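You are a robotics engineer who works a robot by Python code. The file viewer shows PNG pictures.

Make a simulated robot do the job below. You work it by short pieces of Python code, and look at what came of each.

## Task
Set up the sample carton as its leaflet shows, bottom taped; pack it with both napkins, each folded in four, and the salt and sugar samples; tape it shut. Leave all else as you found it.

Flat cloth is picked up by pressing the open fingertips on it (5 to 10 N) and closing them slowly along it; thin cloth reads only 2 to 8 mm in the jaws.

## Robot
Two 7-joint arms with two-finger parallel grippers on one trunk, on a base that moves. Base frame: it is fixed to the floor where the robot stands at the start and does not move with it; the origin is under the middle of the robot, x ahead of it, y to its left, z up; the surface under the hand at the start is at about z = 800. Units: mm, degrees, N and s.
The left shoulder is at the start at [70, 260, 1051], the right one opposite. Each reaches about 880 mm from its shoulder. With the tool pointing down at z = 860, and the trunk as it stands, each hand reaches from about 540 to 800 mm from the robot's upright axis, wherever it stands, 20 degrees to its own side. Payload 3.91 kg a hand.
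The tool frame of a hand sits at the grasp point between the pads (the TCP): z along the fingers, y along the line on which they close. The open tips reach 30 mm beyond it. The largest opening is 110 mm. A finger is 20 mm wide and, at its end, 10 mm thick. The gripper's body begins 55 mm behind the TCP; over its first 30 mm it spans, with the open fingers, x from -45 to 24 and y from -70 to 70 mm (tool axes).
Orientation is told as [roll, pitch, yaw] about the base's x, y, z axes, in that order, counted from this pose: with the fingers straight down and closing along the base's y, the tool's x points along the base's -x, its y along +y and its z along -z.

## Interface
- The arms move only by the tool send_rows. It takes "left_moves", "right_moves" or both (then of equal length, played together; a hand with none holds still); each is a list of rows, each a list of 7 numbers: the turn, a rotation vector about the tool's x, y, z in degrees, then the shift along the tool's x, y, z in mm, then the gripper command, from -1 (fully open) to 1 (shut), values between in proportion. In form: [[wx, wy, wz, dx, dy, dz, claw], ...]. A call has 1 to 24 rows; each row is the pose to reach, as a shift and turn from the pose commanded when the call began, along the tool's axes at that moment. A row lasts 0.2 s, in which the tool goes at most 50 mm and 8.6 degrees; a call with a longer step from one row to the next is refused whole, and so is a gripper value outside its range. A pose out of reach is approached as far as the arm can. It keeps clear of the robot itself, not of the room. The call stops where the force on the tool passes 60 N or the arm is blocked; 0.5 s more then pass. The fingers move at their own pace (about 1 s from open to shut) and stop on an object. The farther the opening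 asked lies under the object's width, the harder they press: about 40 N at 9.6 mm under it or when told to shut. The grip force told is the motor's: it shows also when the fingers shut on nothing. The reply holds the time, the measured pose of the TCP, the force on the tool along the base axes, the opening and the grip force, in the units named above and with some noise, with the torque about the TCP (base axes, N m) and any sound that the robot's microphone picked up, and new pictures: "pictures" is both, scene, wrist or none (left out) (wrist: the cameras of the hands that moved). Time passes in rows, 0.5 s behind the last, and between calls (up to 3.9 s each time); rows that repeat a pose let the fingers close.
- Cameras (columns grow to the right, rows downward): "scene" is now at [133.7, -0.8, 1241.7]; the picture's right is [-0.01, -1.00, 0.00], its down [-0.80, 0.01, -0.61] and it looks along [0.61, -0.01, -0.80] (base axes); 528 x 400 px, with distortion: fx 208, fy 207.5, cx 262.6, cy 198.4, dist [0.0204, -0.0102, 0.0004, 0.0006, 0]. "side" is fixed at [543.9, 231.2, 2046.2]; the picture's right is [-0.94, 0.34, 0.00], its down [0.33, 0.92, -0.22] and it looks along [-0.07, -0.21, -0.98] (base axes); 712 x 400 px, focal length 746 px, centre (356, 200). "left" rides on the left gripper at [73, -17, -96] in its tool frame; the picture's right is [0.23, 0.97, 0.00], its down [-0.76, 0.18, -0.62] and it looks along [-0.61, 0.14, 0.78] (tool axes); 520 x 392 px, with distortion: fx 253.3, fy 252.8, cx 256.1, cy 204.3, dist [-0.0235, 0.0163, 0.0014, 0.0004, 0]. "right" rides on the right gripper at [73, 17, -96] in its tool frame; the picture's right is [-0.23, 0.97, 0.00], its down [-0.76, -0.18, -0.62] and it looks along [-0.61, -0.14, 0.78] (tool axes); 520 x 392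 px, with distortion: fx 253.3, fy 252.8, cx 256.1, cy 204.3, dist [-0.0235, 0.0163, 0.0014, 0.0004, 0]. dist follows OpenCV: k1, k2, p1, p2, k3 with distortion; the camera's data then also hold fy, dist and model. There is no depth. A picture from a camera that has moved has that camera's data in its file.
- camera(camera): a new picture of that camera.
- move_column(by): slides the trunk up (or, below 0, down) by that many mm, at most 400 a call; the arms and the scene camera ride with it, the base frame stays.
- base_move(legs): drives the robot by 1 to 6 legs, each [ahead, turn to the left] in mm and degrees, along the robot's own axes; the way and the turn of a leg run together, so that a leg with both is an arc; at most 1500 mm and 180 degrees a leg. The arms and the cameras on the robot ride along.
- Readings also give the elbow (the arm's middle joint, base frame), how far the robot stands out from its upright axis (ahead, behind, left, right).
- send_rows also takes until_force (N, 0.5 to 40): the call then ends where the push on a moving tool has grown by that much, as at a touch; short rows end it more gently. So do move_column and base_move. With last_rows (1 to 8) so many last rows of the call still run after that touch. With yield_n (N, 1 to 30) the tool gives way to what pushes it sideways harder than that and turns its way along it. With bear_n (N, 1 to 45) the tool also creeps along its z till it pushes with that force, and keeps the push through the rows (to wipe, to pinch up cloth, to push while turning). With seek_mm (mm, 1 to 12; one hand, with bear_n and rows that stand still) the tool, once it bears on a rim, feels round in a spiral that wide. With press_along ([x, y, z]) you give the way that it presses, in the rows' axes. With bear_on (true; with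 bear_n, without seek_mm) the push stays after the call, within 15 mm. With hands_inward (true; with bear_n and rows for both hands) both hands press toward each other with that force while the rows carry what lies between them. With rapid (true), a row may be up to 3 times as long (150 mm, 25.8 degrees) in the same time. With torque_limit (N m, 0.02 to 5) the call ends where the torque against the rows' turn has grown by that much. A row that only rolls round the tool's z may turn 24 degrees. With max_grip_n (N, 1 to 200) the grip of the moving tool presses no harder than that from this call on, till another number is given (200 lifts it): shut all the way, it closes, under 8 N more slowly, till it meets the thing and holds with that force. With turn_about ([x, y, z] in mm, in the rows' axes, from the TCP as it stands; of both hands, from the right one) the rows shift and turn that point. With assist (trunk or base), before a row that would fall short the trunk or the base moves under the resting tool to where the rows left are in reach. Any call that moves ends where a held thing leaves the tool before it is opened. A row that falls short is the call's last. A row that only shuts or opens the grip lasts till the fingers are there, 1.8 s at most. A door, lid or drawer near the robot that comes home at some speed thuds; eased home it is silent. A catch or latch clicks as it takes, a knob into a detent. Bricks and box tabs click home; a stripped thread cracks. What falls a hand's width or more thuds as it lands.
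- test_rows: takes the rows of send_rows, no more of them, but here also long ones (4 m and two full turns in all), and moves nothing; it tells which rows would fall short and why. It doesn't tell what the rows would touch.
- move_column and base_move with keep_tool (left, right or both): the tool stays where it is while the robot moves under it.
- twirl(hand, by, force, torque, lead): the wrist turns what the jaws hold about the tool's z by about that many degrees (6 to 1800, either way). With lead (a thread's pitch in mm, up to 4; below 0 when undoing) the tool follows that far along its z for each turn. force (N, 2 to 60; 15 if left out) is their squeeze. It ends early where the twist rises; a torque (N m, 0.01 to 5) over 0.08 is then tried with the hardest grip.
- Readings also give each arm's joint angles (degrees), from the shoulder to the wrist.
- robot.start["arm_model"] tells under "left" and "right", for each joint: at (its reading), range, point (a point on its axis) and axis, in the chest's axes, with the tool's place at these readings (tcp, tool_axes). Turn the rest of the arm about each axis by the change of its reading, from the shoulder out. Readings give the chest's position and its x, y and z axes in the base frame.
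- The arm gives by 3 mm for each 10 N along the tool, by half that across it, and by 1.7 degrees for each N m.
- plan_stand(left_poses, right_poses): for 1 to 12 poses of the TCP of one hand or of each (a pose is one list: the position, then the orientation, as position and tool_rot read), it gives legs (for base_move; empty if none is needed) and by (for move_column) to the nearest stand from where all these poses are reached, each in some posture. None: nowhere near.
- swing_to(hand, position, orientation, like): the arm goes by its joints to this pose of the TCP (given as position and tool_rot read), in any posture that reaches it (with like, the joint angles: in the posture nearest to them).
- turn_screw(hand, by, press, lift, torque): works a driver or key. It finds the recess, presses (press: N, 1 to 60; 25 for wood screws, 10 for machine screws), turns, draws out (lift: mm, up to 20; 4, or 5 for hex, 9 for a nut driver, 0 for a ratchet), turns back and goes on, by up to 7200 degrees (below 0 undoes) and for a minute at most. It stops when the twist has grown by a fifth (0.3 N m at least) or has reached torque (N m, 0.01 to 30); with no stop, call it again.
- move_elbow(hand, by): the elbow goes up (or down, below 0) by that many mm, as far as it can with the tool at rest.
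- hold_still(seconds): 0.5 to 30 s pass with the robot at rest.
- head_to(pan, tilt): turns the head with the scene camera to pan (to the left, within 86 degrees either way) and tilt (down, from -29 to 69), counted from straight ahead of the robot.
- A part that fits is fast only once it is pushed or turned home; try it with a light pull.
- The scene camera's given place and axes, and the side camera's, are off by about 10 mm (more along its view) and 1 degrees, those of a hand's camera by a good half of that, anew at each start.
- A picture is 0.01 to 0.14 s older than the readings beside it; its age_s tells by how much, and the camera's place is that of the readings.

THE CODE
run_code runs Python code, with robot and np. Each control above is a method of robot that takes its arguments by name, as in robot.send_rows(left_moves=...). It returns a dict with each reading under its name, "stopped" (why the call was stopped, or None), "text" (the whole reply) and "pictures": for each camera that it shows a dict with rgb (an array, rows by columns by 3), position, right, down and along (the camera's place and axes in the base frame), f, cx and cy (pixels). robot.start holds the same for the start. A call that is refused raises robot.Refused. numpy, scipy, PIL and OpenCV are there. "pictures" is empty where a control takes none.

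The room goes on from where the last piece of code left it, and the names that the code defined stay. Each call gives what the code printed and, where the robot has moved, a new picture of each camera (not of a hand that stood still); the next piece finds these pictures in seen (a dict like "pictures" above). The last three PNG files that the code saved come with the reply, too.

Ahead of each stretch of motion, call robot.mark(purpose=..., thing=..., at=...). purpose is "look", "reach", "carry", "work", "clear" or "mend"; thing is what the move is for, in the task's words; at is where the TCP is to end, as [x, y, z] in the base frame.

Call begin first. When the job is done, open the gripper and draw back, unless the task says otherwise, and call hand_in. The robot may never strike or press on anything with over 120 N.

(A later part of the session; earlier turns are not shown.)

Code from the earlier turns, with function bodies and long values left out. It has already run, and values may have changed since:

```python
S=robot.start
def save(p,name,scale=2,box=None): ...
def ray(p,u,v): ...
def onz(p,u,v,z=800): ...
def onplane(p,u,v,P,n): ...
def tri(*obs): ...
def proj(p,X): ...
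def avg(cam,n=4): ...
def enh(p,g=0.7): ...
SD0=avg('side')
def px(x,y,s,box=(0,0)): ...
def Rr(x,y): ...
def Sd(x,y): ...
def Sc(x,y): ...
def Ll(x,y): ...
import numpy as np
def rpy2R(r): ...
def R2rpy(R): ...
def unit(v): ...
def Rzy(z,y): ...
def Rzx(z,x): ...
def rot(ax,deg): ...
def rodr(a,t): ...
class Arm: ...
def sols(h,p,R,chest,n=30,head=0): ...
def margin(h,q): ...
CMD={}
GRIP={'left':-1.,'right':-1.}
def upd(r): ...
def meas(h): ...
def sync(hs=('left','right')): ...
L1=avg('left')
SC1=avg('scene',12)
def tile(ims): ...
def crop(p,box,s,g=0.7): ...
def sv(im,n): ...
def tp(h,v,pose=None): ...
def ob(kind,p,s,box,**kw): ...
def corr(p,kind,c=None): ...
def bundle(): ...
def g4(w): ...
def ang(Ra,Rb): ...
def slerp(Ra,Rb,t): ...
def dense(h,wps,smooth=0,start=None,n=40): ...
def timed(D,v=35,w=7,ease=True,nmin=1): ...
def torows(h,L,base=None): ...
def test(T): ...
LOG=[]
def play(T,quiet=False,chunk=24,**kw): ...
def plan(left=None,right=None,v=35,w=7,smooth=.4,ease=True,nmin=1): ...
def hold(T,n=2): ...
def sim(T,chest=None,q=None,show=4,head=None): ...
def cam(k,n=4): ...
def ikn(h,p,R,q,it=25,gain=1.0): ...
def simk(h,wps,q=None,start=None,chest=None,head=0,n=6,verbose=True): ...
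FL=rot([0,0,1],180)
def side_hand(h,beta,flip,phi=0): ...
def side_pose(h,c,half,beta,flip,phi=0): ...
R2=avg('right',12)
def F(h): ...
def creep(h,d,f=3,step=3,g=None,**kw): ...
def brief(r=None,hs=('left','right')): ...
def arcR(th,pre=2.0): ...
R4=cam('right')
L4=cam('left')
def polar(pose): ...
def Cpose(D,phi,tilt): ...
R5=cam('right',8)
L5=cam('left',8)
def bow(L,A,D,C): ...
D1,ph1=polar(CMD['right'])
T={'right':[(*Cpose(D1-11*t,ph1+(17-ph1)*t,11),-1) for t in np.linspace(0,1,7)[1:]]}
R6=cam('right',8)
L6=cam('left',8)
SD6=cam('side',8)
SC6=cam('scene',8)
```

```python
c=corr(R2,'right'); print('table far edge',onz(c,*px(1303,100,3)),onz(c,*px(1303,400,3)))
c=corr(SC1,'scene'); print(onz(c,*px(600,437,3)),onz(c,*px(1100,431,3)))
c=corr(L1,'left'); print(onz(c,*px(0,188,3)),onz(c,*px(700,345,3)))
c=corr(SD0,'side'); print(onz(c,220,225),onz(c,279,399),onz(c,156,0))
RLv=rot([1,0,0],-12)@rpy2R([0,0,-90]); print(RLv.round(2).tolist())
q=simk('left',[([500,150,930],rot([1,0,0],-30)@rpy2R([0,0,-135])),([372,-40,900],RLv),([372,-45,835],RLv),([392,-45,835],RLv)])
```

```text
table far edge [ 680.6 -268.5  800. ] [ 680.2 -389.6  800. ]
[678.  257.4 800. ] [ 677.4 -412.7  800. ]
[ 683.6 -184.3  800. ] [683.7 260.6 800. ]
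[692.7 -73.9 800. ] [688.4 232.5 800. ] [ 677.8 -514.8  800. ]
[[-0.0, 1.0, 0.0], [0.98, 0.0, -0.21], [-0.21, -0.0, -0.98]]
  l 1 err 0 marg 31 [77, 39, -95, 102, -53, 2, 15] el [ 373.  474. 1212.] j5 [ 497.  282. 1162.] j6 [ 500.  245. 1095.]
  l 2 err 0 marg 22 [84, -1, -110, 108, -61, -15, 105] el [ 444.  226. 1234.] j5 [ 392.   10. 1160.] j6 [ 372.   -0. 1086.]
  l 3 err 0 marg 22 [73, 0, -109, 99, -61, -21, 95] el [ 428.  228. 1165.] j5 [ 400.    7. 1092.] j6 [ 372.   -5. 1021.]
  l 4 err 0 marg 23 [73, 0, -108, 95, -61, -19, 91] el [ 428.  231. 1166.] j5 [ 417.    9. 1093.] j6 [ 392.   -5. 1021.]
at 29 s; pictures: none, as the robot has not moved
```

```python
robot.mark(purpose="mend",thing="sample carton",at=[522,-240,853])
D1,ph1=polar(CMD['right']); pl,Rl=CMD['left']
Rr_=[];Ll_=[]
for t in np.linspace(0,1,5)[1:]:
    Rr_.append((*Cpose(D1+(444-D1)*t,17-2*t,11+2*t),-1)); Ll_.append((pl+[0,0,0.6*t],Rl,1))
for t in np.linspace(0,1,11)[1:]:
    s=t*t*(3-2*t); p,R=Cpose(444+1*s,15+(1.15-15)*s,13+6*s); Rr_.append((p+[42*s,0,0],R,-1)); Ll_.append((pl+[42*s,0,0.6],Rl,1))
r=play({'left':Ll_,'right':Rr_}); print(polar(CMD['right']),polar(meas('right')))
```

```text
NOTE ["left joints allow a turn about the tool's z of: [140.0, -240.0]", "right joints allow a turn about the tool's z of: [220.0, -140.0]"]
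stopped: None | clock 32.4
L [521.8, 186.8, 830.3] [45.2, 0.0, 179.9] F [-1.2, 3.5, 4.2] M [0.04, 0.06, -0.01] w 0.0 30.8 q [75, 38, -123, 83, -14, 24, -39]
R [521.7, -237.7, 852.7] [-18.9, 0.0, 179.9] F [0.0, -3.8, -0.9] M [-0.14, 0.04, 0.02] w 110.1 0.1 q [79, 39, -110, 90, -49, 4, -39]
(np.float64(445.0), np.float64(1.1500000000000028)) (np.float64(446.0550524044319), np.float64(1.1790608561163318))
at 32 s; pictures: scene, right, left, side
```

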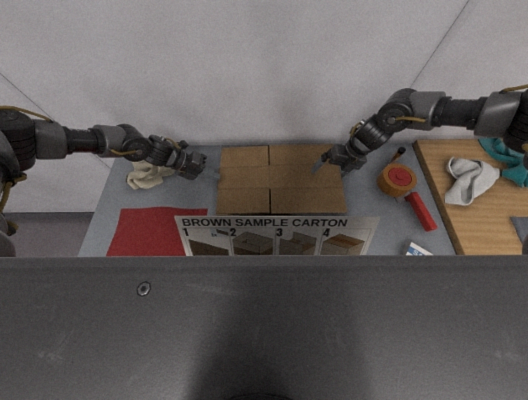

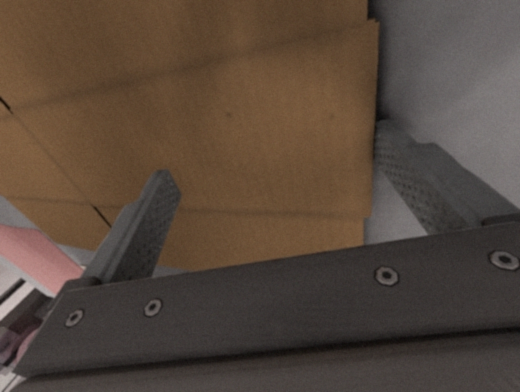

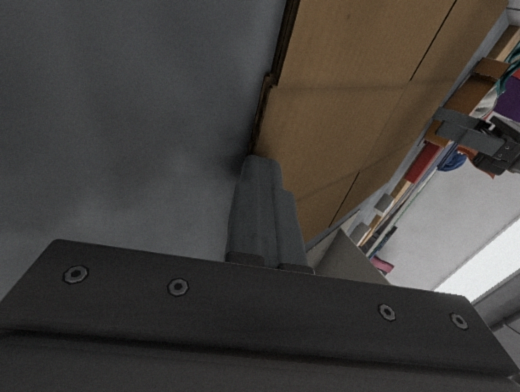

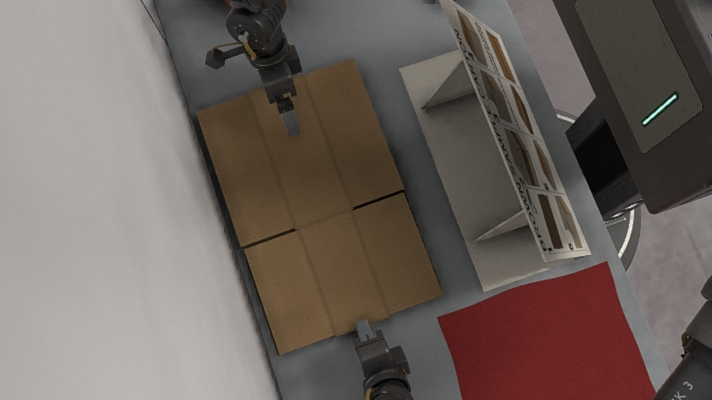

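```python
def play(T,quiet=False,chunk=24,**kw):
    n=len(next(iter(T.values()))); k=int(np.ceil(n/chunk)); sz=int(np.ceil(n/k))
    for a in range(0,n,sz):
        sub={h:L[a:a+sz] for h,L in T.items()}
        r=upd(robot.send_rows(**{h+'_moves':torows(h,L) for h,L in sub.items()},**kw)); LOG.append(r['text'])
        extra=[l for l in r['text'].split('\n') if l.split(':')[0] not in S and not l.startswith('at ') and 'joints allow' not in l and not l.startswith('stopped')]
        if extra: print('NOTE',extra)
        bad=False
        for h,L in sub.items():
            GRIP[h]=L[-1][2]; e=np.linalg.norm(meas(h)[0]-L[-1][0]); ea=ang(meas(h)[1],L[-1][1])
            if r['stopped'] or kw.get('bear_n') or kw.get('yield_n'): CMD[h]=meas(h)
            else:
                CMD[h]=(L[-1][0].copy(),L[-1][1].copy())
                if e>12 or ea>5: print('OFF',h,round(e,1),round(ea,1)); bad=True
        if r['stopped'] or bad: break
    if not quiet: brief(r,list(T))
    return r
def at(pt,R,v): return np.array(pt,float)-R@np.array(v,float)
fl=lambda p:[float(x) for x in p]
pl,Rl=CMD['left']; pr,Rr0=CMD['right']
RLv=rot([1,0,0],-12)@rpy2R([0,0,-90]); RRh=rpy2R([7.5,0,0])@FL
tipL=[0,0,30]
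pRh=at([540,-286,803],RRh,[0,55,30]); print(tp('right',[0,-55,30],(pRh,RRh)))
pLn=at([358,-50,828],RLv,tipL)
T=plan(left=[(pl+[0,14,14],Rl),([470,140,910],rot([1,0,0],-30)@rpy2R([0,0,-140])),([365,-35,900],RLv),(pLn,RLv)],
       right=[(pr+[0,-6,0],Rr0),(at([532,-287,805],rpy2R([14,0,0])@FL,[0,55,30]),rpy2R([14,0,0])@FL),(pRh,RRh),(pRh,RRh)],w=8)
test(T)
robot.mark(purpose="reach",thing="carton flap",at=fl(pLn))
r=play(T)
L7=cam('left');SD7=cam('side'); save(enh(L7),'a.png',3)
```

```text
[ 540.  -176.9  817.4]
TEST 16 rows: every row is in reach
stopped: None | clock 36.1
L [358.5, -44.6, 856.6] [-0.1, -11.9, -89.9] F [-0.1, 0.0, 0.3] M [0.01, 0.0, 0.02] w 0.0 30.5 q [80, -2, -114, 105, -58, -19, 103]
R [540.1, -235.1, 840.6] [-7.7, 0.0, 179.9] F [0.1, 0.0, -0.2] M [0.0, 0.01, 0.0] w 110.1 0.0 q [82, 30, -114, 85, -55, 0, -35]
at 36 s; pictures: scene, right, left, side, a.png
```

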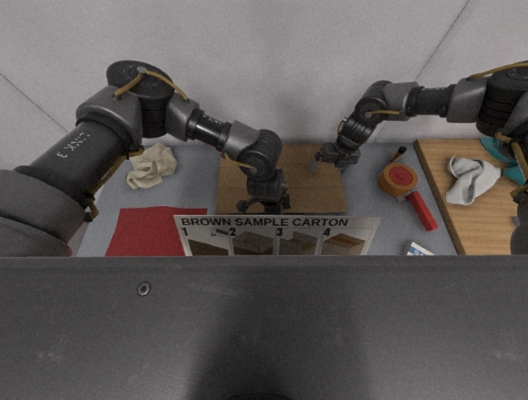

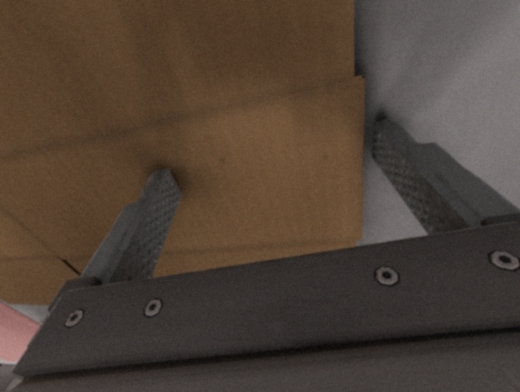

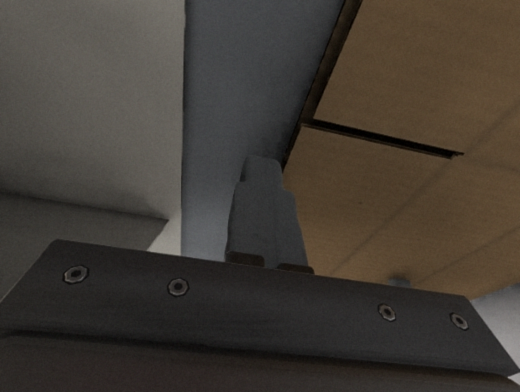

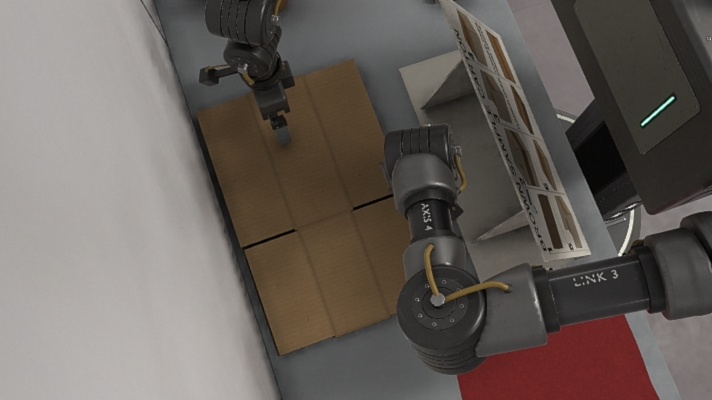

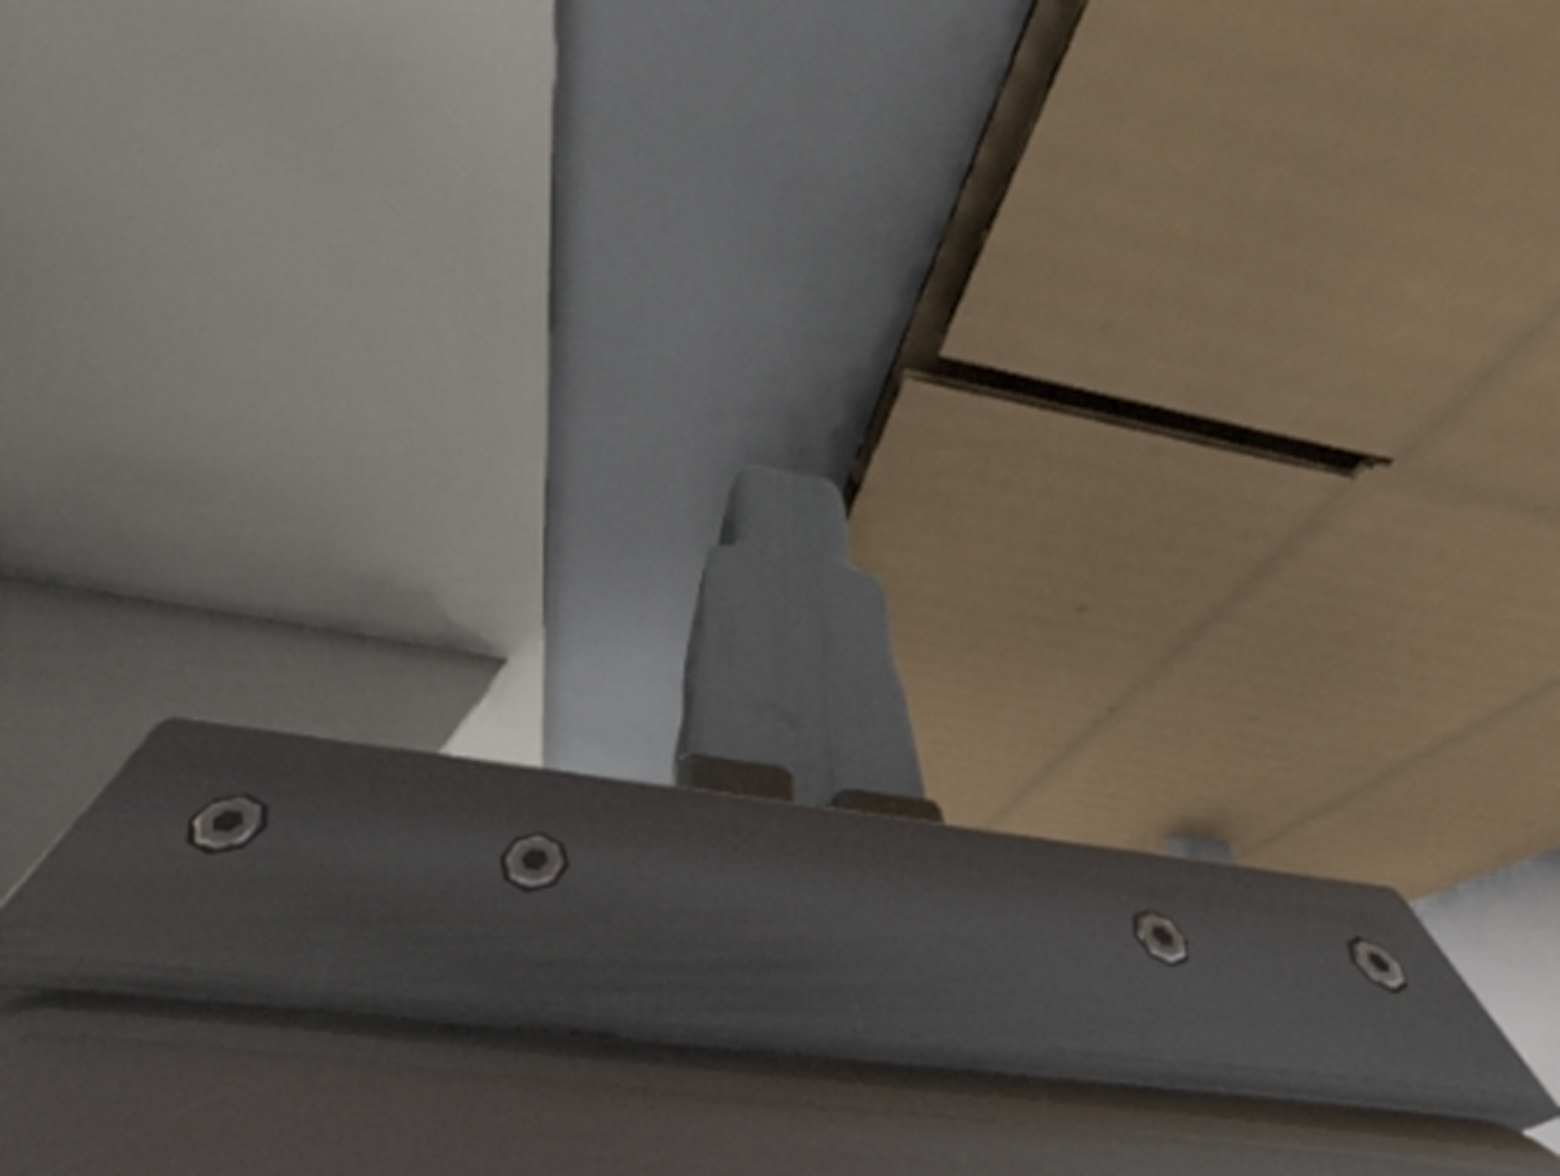

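```python
print(onz(L7,*px(905,377,3),811),onz(L7,*px(1353,477,3),811),onz(L7,*px(940,355,3),811),onz(L7,*px(1030,0,3),803))
robot.mark(purpose="reach",thing="carton flap",at=fl(at([380,-50,807],RLv,tipL)))
T=plan(left=[(at([361,-50,807],RLv,tipL),RLv)],v=12); r=play(T,quiet=True)
r=creep('left',[30,0,0],f=3,step=2.5); brief(None,['right']); print(tp('left',[0,10,30]))
L8=cam('left'); save(enh(L8),'a.png',3)
```

```text
[375.3 -25.6 811. ] [469.8 -24.6 811. ] [379.7 -19.9 811. ] [373.4  28.9 803. ]
stopped: stopped in row 12 (left hand): the force on the tool changed by as much as was asked; the commanded pose now lies on the row's line, as far along as the tool got | clock 39.8
L [386.4, -44.4, 835.8] [-0.1, -11.9, -89.9] F [-1.8, 0.3, -0.4] M [-0.03, 0.02, 0.01] w 0.0 30.9 q [78, -2, -115, 98, -55, -16, 96]
R [540.3, -235.1, 840.2] [-7.7, -0.1, 179.9] F [0.2, -0.1, -0.1] M [0.01, 0.02, 0.01] w 110.1 0.0 q [82, 30, -114, 85, -55, 0, -35]
[396.4 -50.6 806.4]
at 40 s; pictures: scene, left, side, a.png
```

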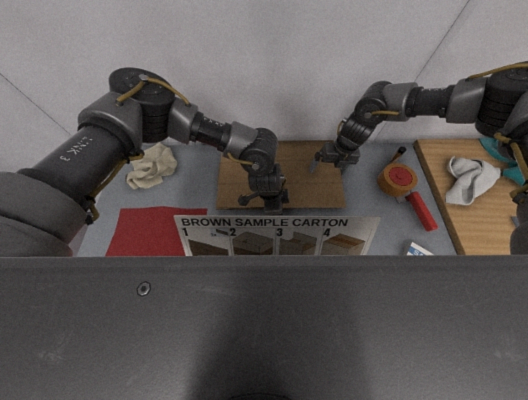

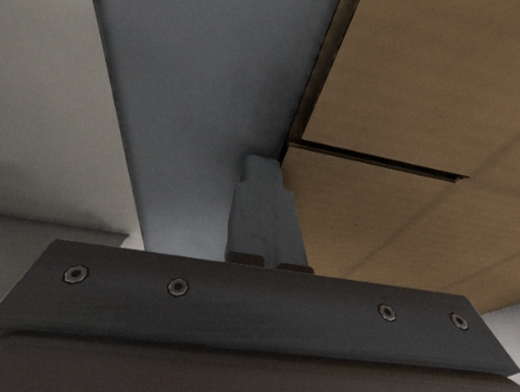

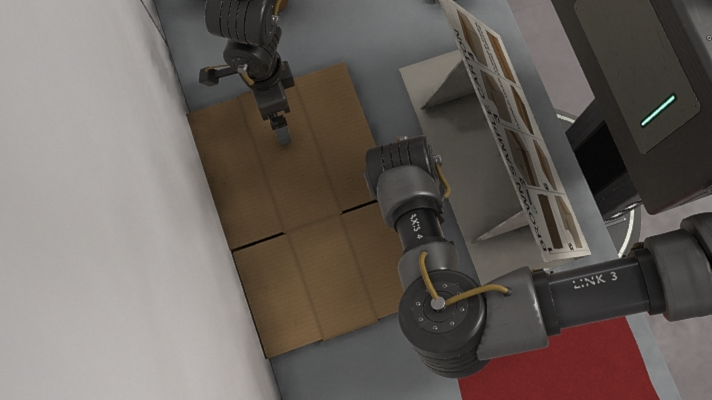

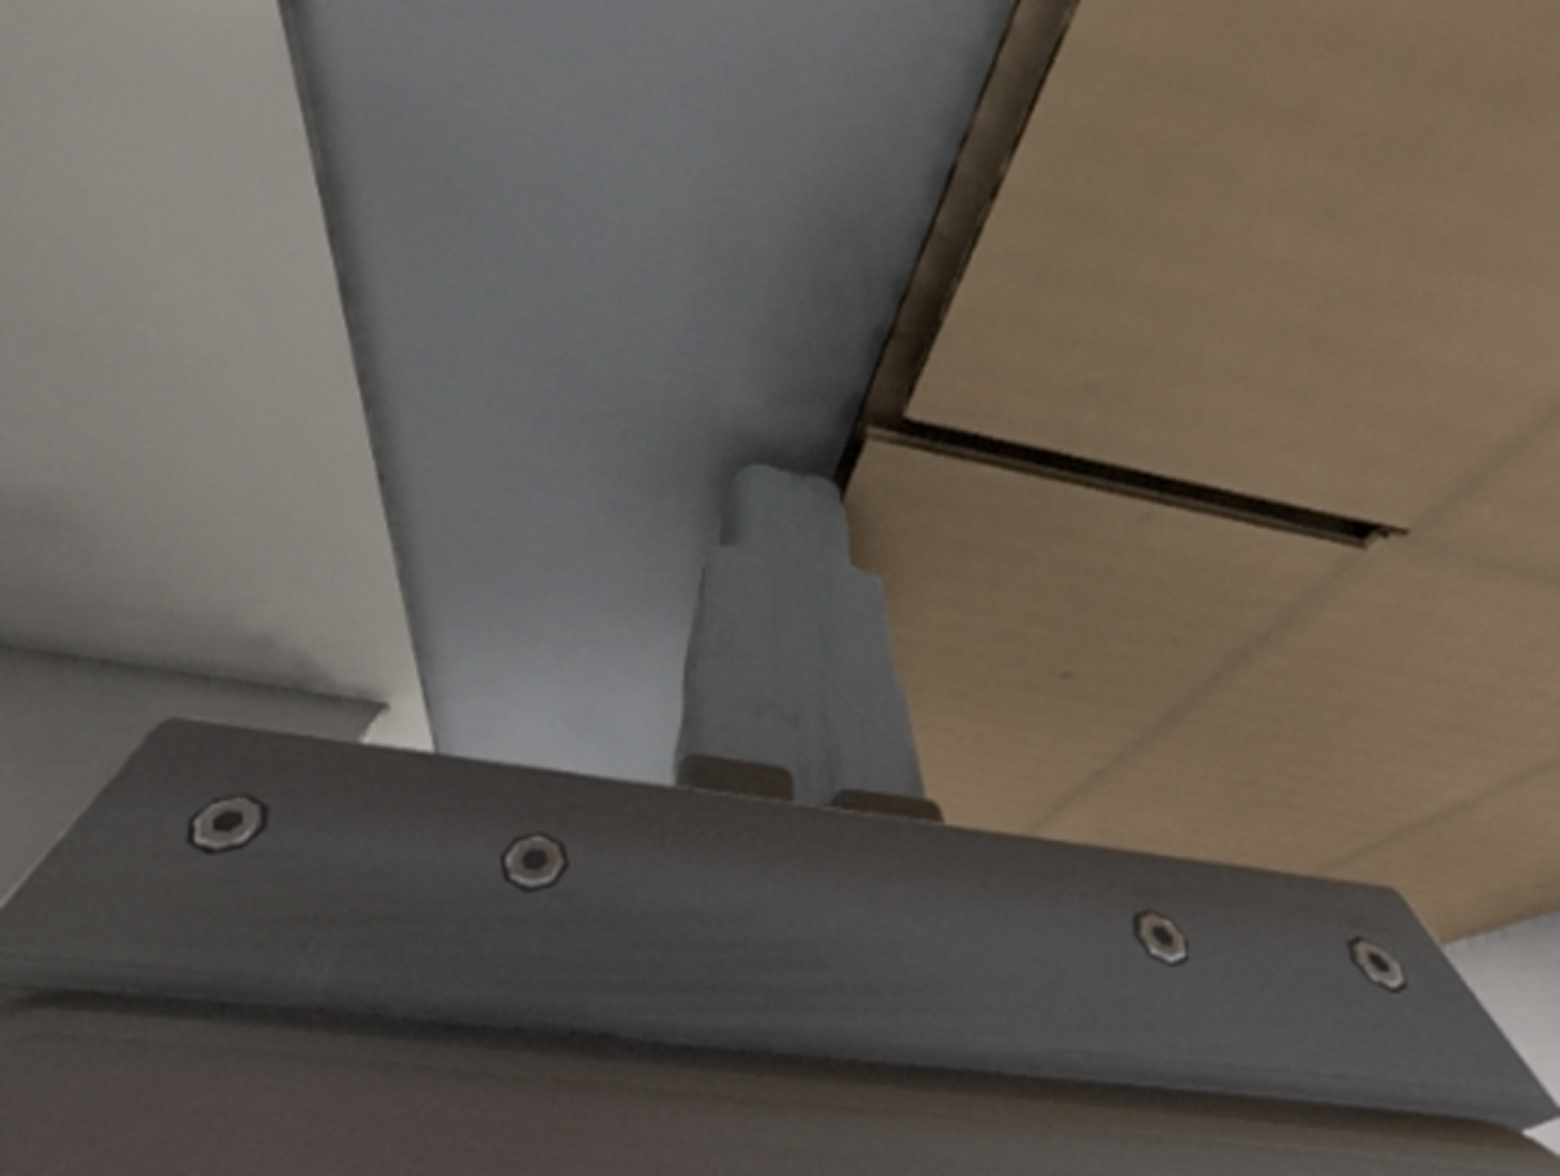

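```python
p0,R0_=CMD['left']; p0=p0.copy()
def arcF(psi,pre=3.): return p0+np.array([94*(1-np.cos(np.radians(psi)))+pre,0,94*np.sin(np.radians(psi))])
robot.mark(purpose="work",thing="carton flap",at=fl(arcF(33)))
T={'left':[(arcF(a,pr),R0_,1) for a,pr in[(0,2),(0,3.5),(2,3.5),(5,3.5),(9,3.5),(14,3.5),(19,3),(24,3),(29,2.5),(33,2),(33,2),(33,2)]]}
r=play(T); brief(None,['right'])
```

```text
NOTE ['left_mean force: [-12.4, -0.76, 0.04]', 'right_mean force: [0.92, -0.3, 2.52]']
stopped: None | clock 42.3
L [397.5, -44.7, 886.8] [-0.9, -11.9, -90.0] F [-12.5, -0.7, 0.0] M [0.02, 0.31, 0.06] w 0.0 30.5 q [84, -1, -111, 101, -59, -11, 99]
R [539.5, -235.2, 842.2] [-8.0, 0.1, 179.8] F [0.9, -0.4, 2.4] M [0.13, 0.02, -0.05] w 110.1 0.1 q [82, 30, -114, 85, -55, 0, -35]
at 42 s; pictures: scene, left, side
```

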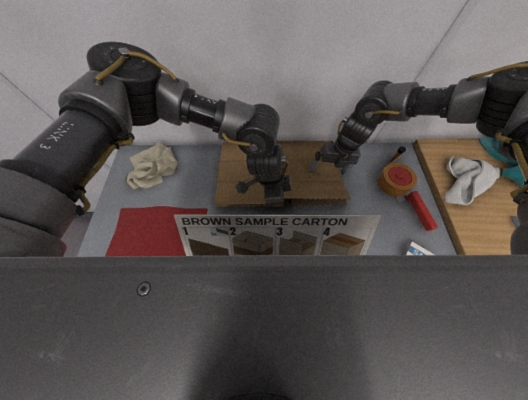

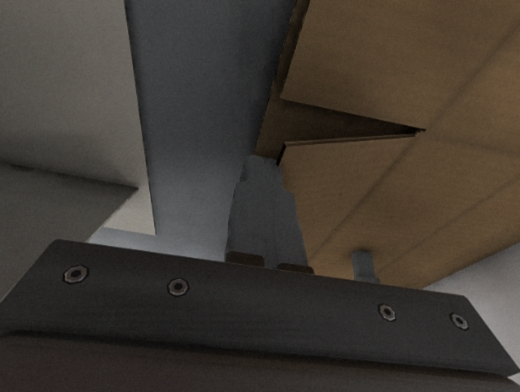

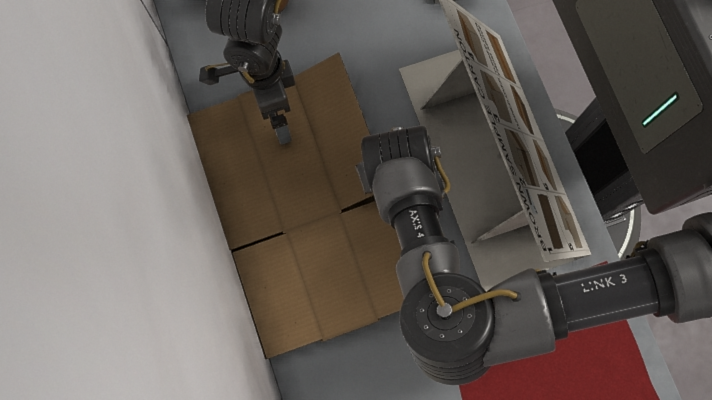

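```python
L9=cam('left',8);R9=cam('right',8);SC9=cam('scene',8);SD9=cam('side',8)
sv(crop(L9,(200,0,520,300),5,.55),'a.png'); save(enh(R9),'b.png',2); sv(crop(SC9,(200,125,380,225),7),'c.png')
```

```text
at 42 s; pictures: a.png, b.png, c.png
```

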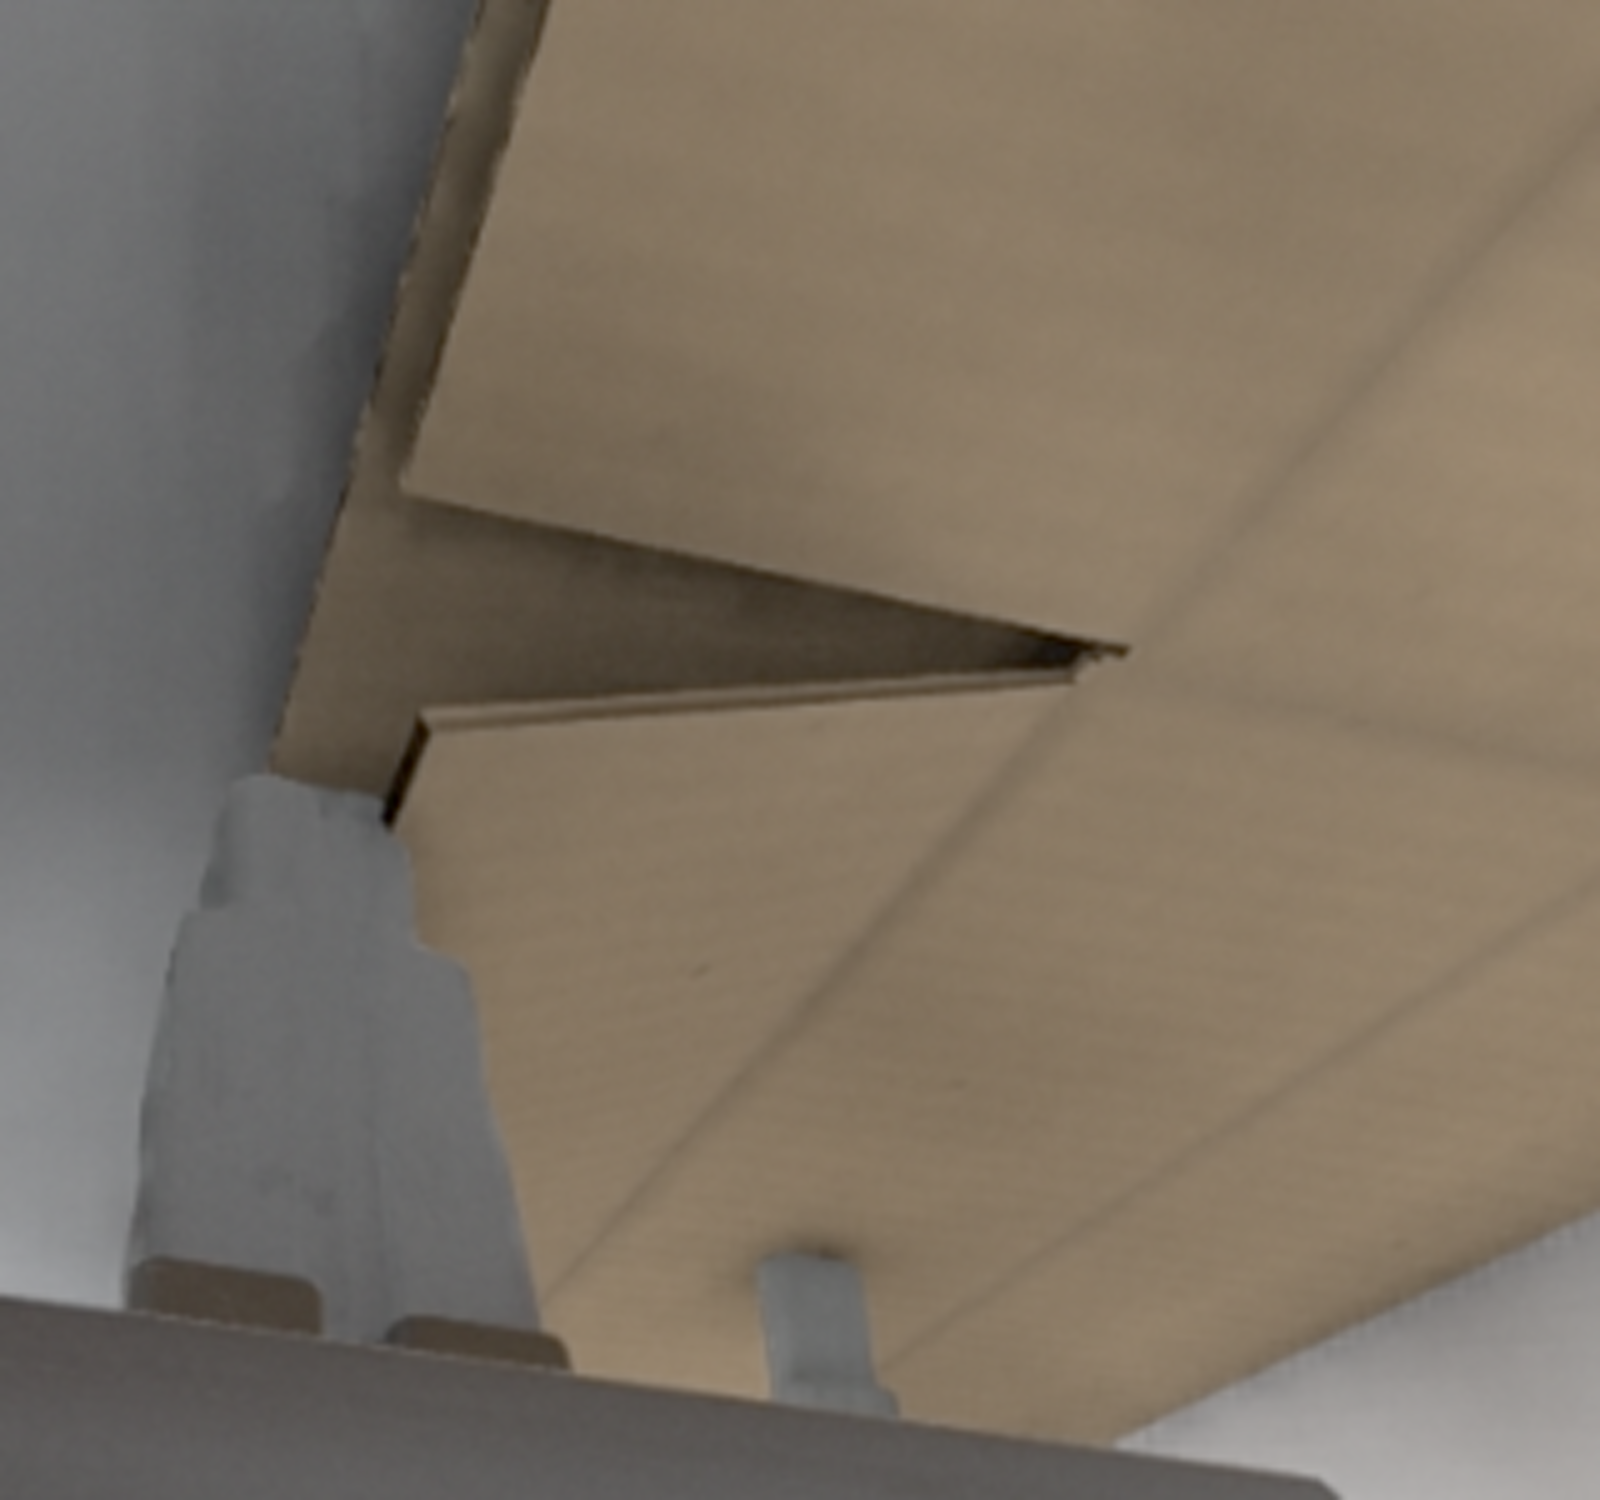

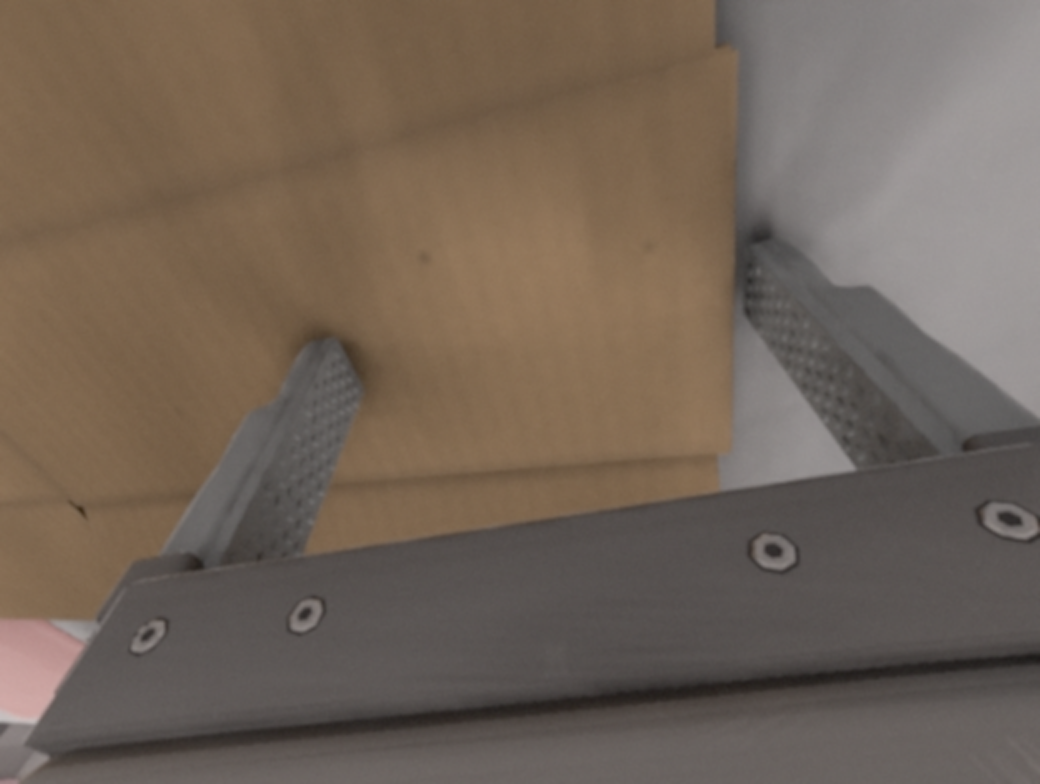

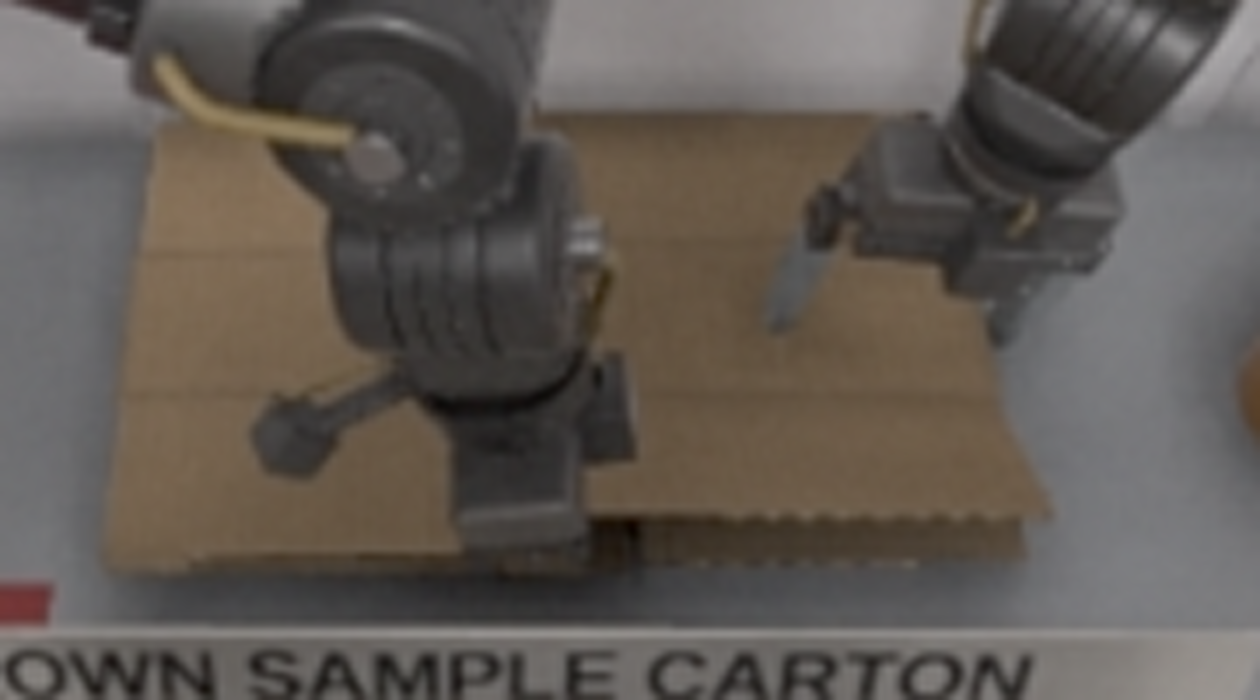

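```python
robot.mark(purpose="work",thing="carton flap",at=fl(arcF(100)))
pr,Rr0=CMD['right']; RRh2=rpy2R([6,0,0])@FL; pRh2=at([562,-286,803],RRh2,[0,55,30])
aa=[39,46,53,60,67,74,81,88,94,99,101,101,101]
Ll_=[(arcF(a,2)+[0,0,-0.06*(a-33)],R0_,1) for a in aa]
Rr_=[(pr+(pRh2-pr)*min(1,(i+1)/6),slerp(Rr0,RRh2,min(1,(i+1)/6)),-1) for i in range(len(aa))]
r=play({'left':Ll_,'right':Rr_})
L9=cam('left');save(enh(L9),'a.png',2)
```

```text
NOTE ['left_mean force: [-3.03, 0.33, 3.3]', 'right_mean force: [0.04, 0.1, 0.03]']
stopped: None | clock 45.0
L [498.5, -44.6, 925.8] [-0.2, -11.9, -90.0] F [-3.0, 0.4, 3.5] M [0.03, 0.07, 0.03] w 0.0 30.8 q [90, -1, -109, 85, -59, 2, 86]
R [561.9, -234.3, 839.5] [-6.3, 0.1, 179.9] F [0.0, 0.3, 0.1] M [-0.05, 0.0, 0.0] w 110.1 0.1 q [83, 27, -115, 79, -56, 2, -37]
at 45 s; pictures: scene, right, left, side, a.png
```

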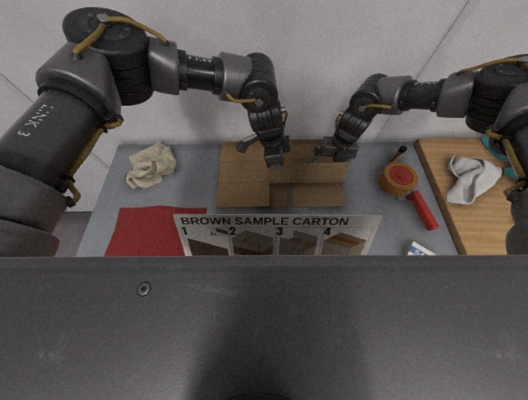

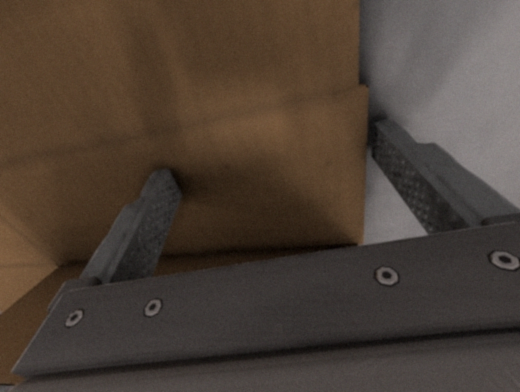

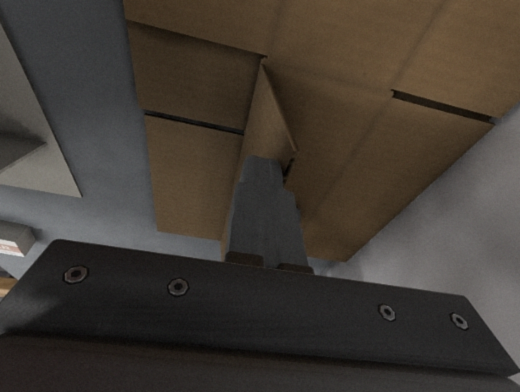

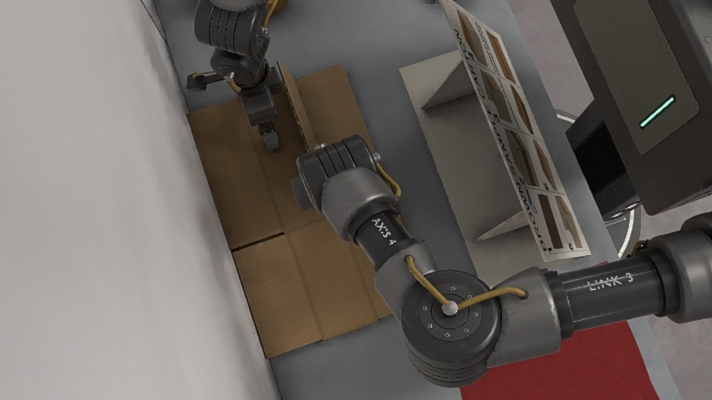

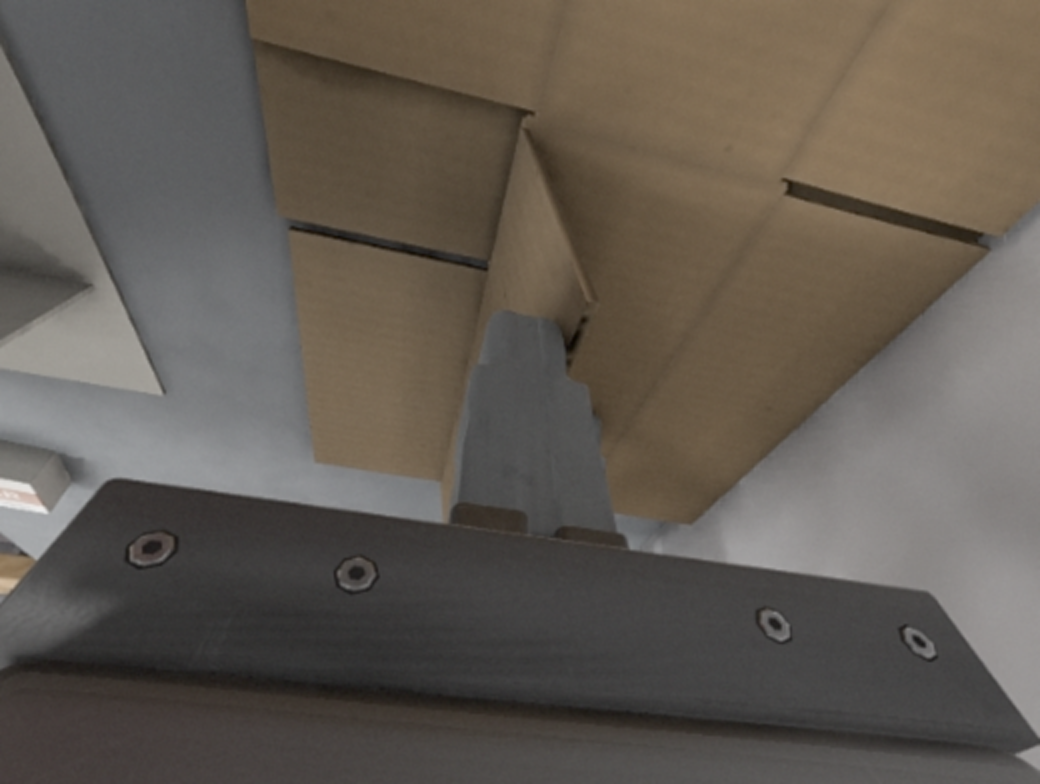

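```python
robot.mark(purpose="reach",thing="lower carton flap",at=[405,-44,915])
T=plan(left=[([402,-44,918],R0_,0.2)],v=22); r=play(T)
L10=cam('left');SD10=cam('side');save(enh(L10),'a.png',3)
```

```text
stopped: None | clock 46.7
L [401.9, -44.7, 918.3] [0.1, -11.7, -90.0] F [0.1, -0.2, 0.2] M [-0.01, 0.07, -0.01] w 44.3 0.0 q [88, 0, -108, 105, -61, -10, 103]
at 47 s; pictures: scene, left, side, a.png
```

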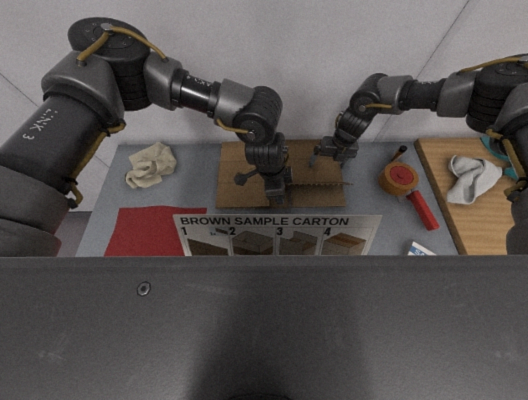

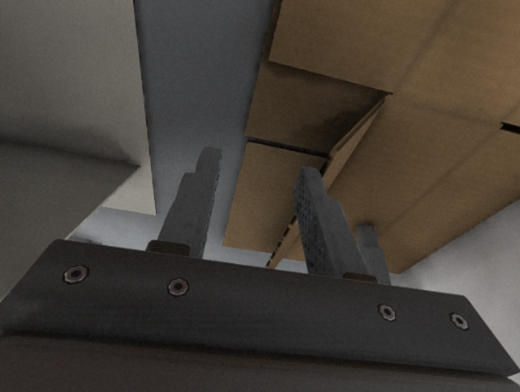

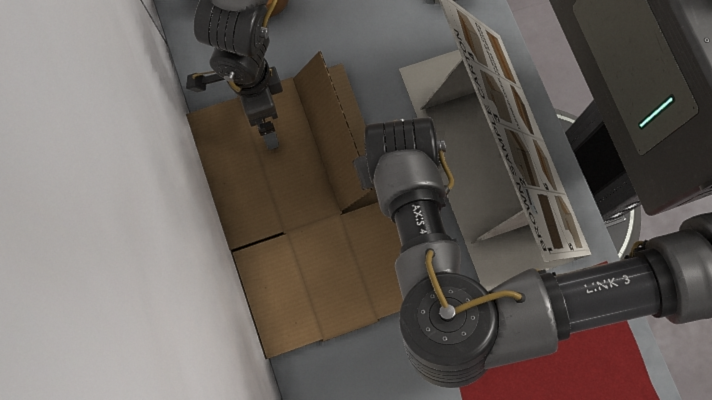

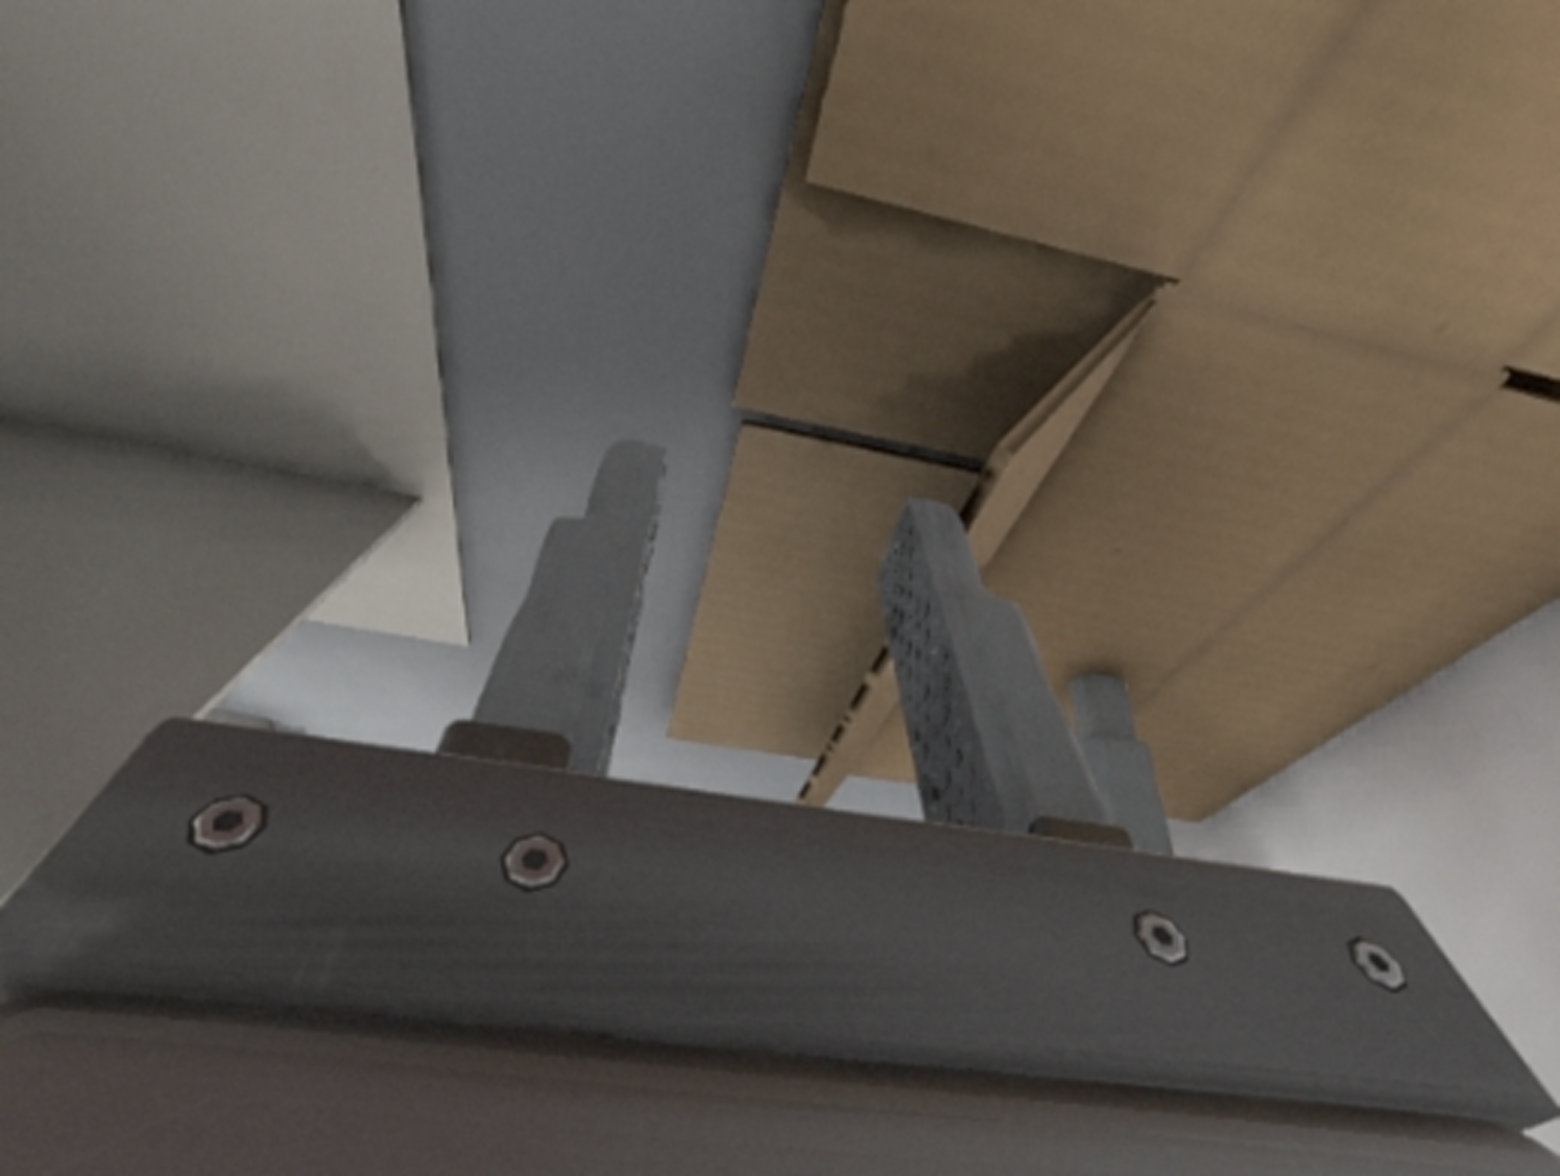

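```python
print('corner',onplane(L10,*px(1005,455,3),[0,-25,0],[0,1,0]),'root',onplane(L10,*px(1155,297,3),[0,-25,0],[0,1,0]))
print('bottom flap corner',onz(L10,*px(735,405,3),803),'short flap corner',onz(L10,*px(807,182,3),811),'BC flap far',onz(L10,*px(668,737,3),808))
print('side', onz(SD10,320,51,890), tp('left',[0,32,30]))
print('leaf base',onz(L10,*px(468,643,3),802),onz(L10,*px(403,0,3),802))
```

```text
corner [435.1 -25.  890.9] root [490.1 -25.  810.2]
bottom flap corner [394.6 -87.5 803. ] short flap corner [398.6 -19.5 811. ] BC flap far [ 398.5 -276.6  808. ]
side [ 436.3 -277.3  890. ] [434.  -50.8 889. ]
leaf base [ 306.4 -233.5  802. ] [309.7  -8.5 802. ]
at 47 s; pictures: none, as the robot has not moved
```

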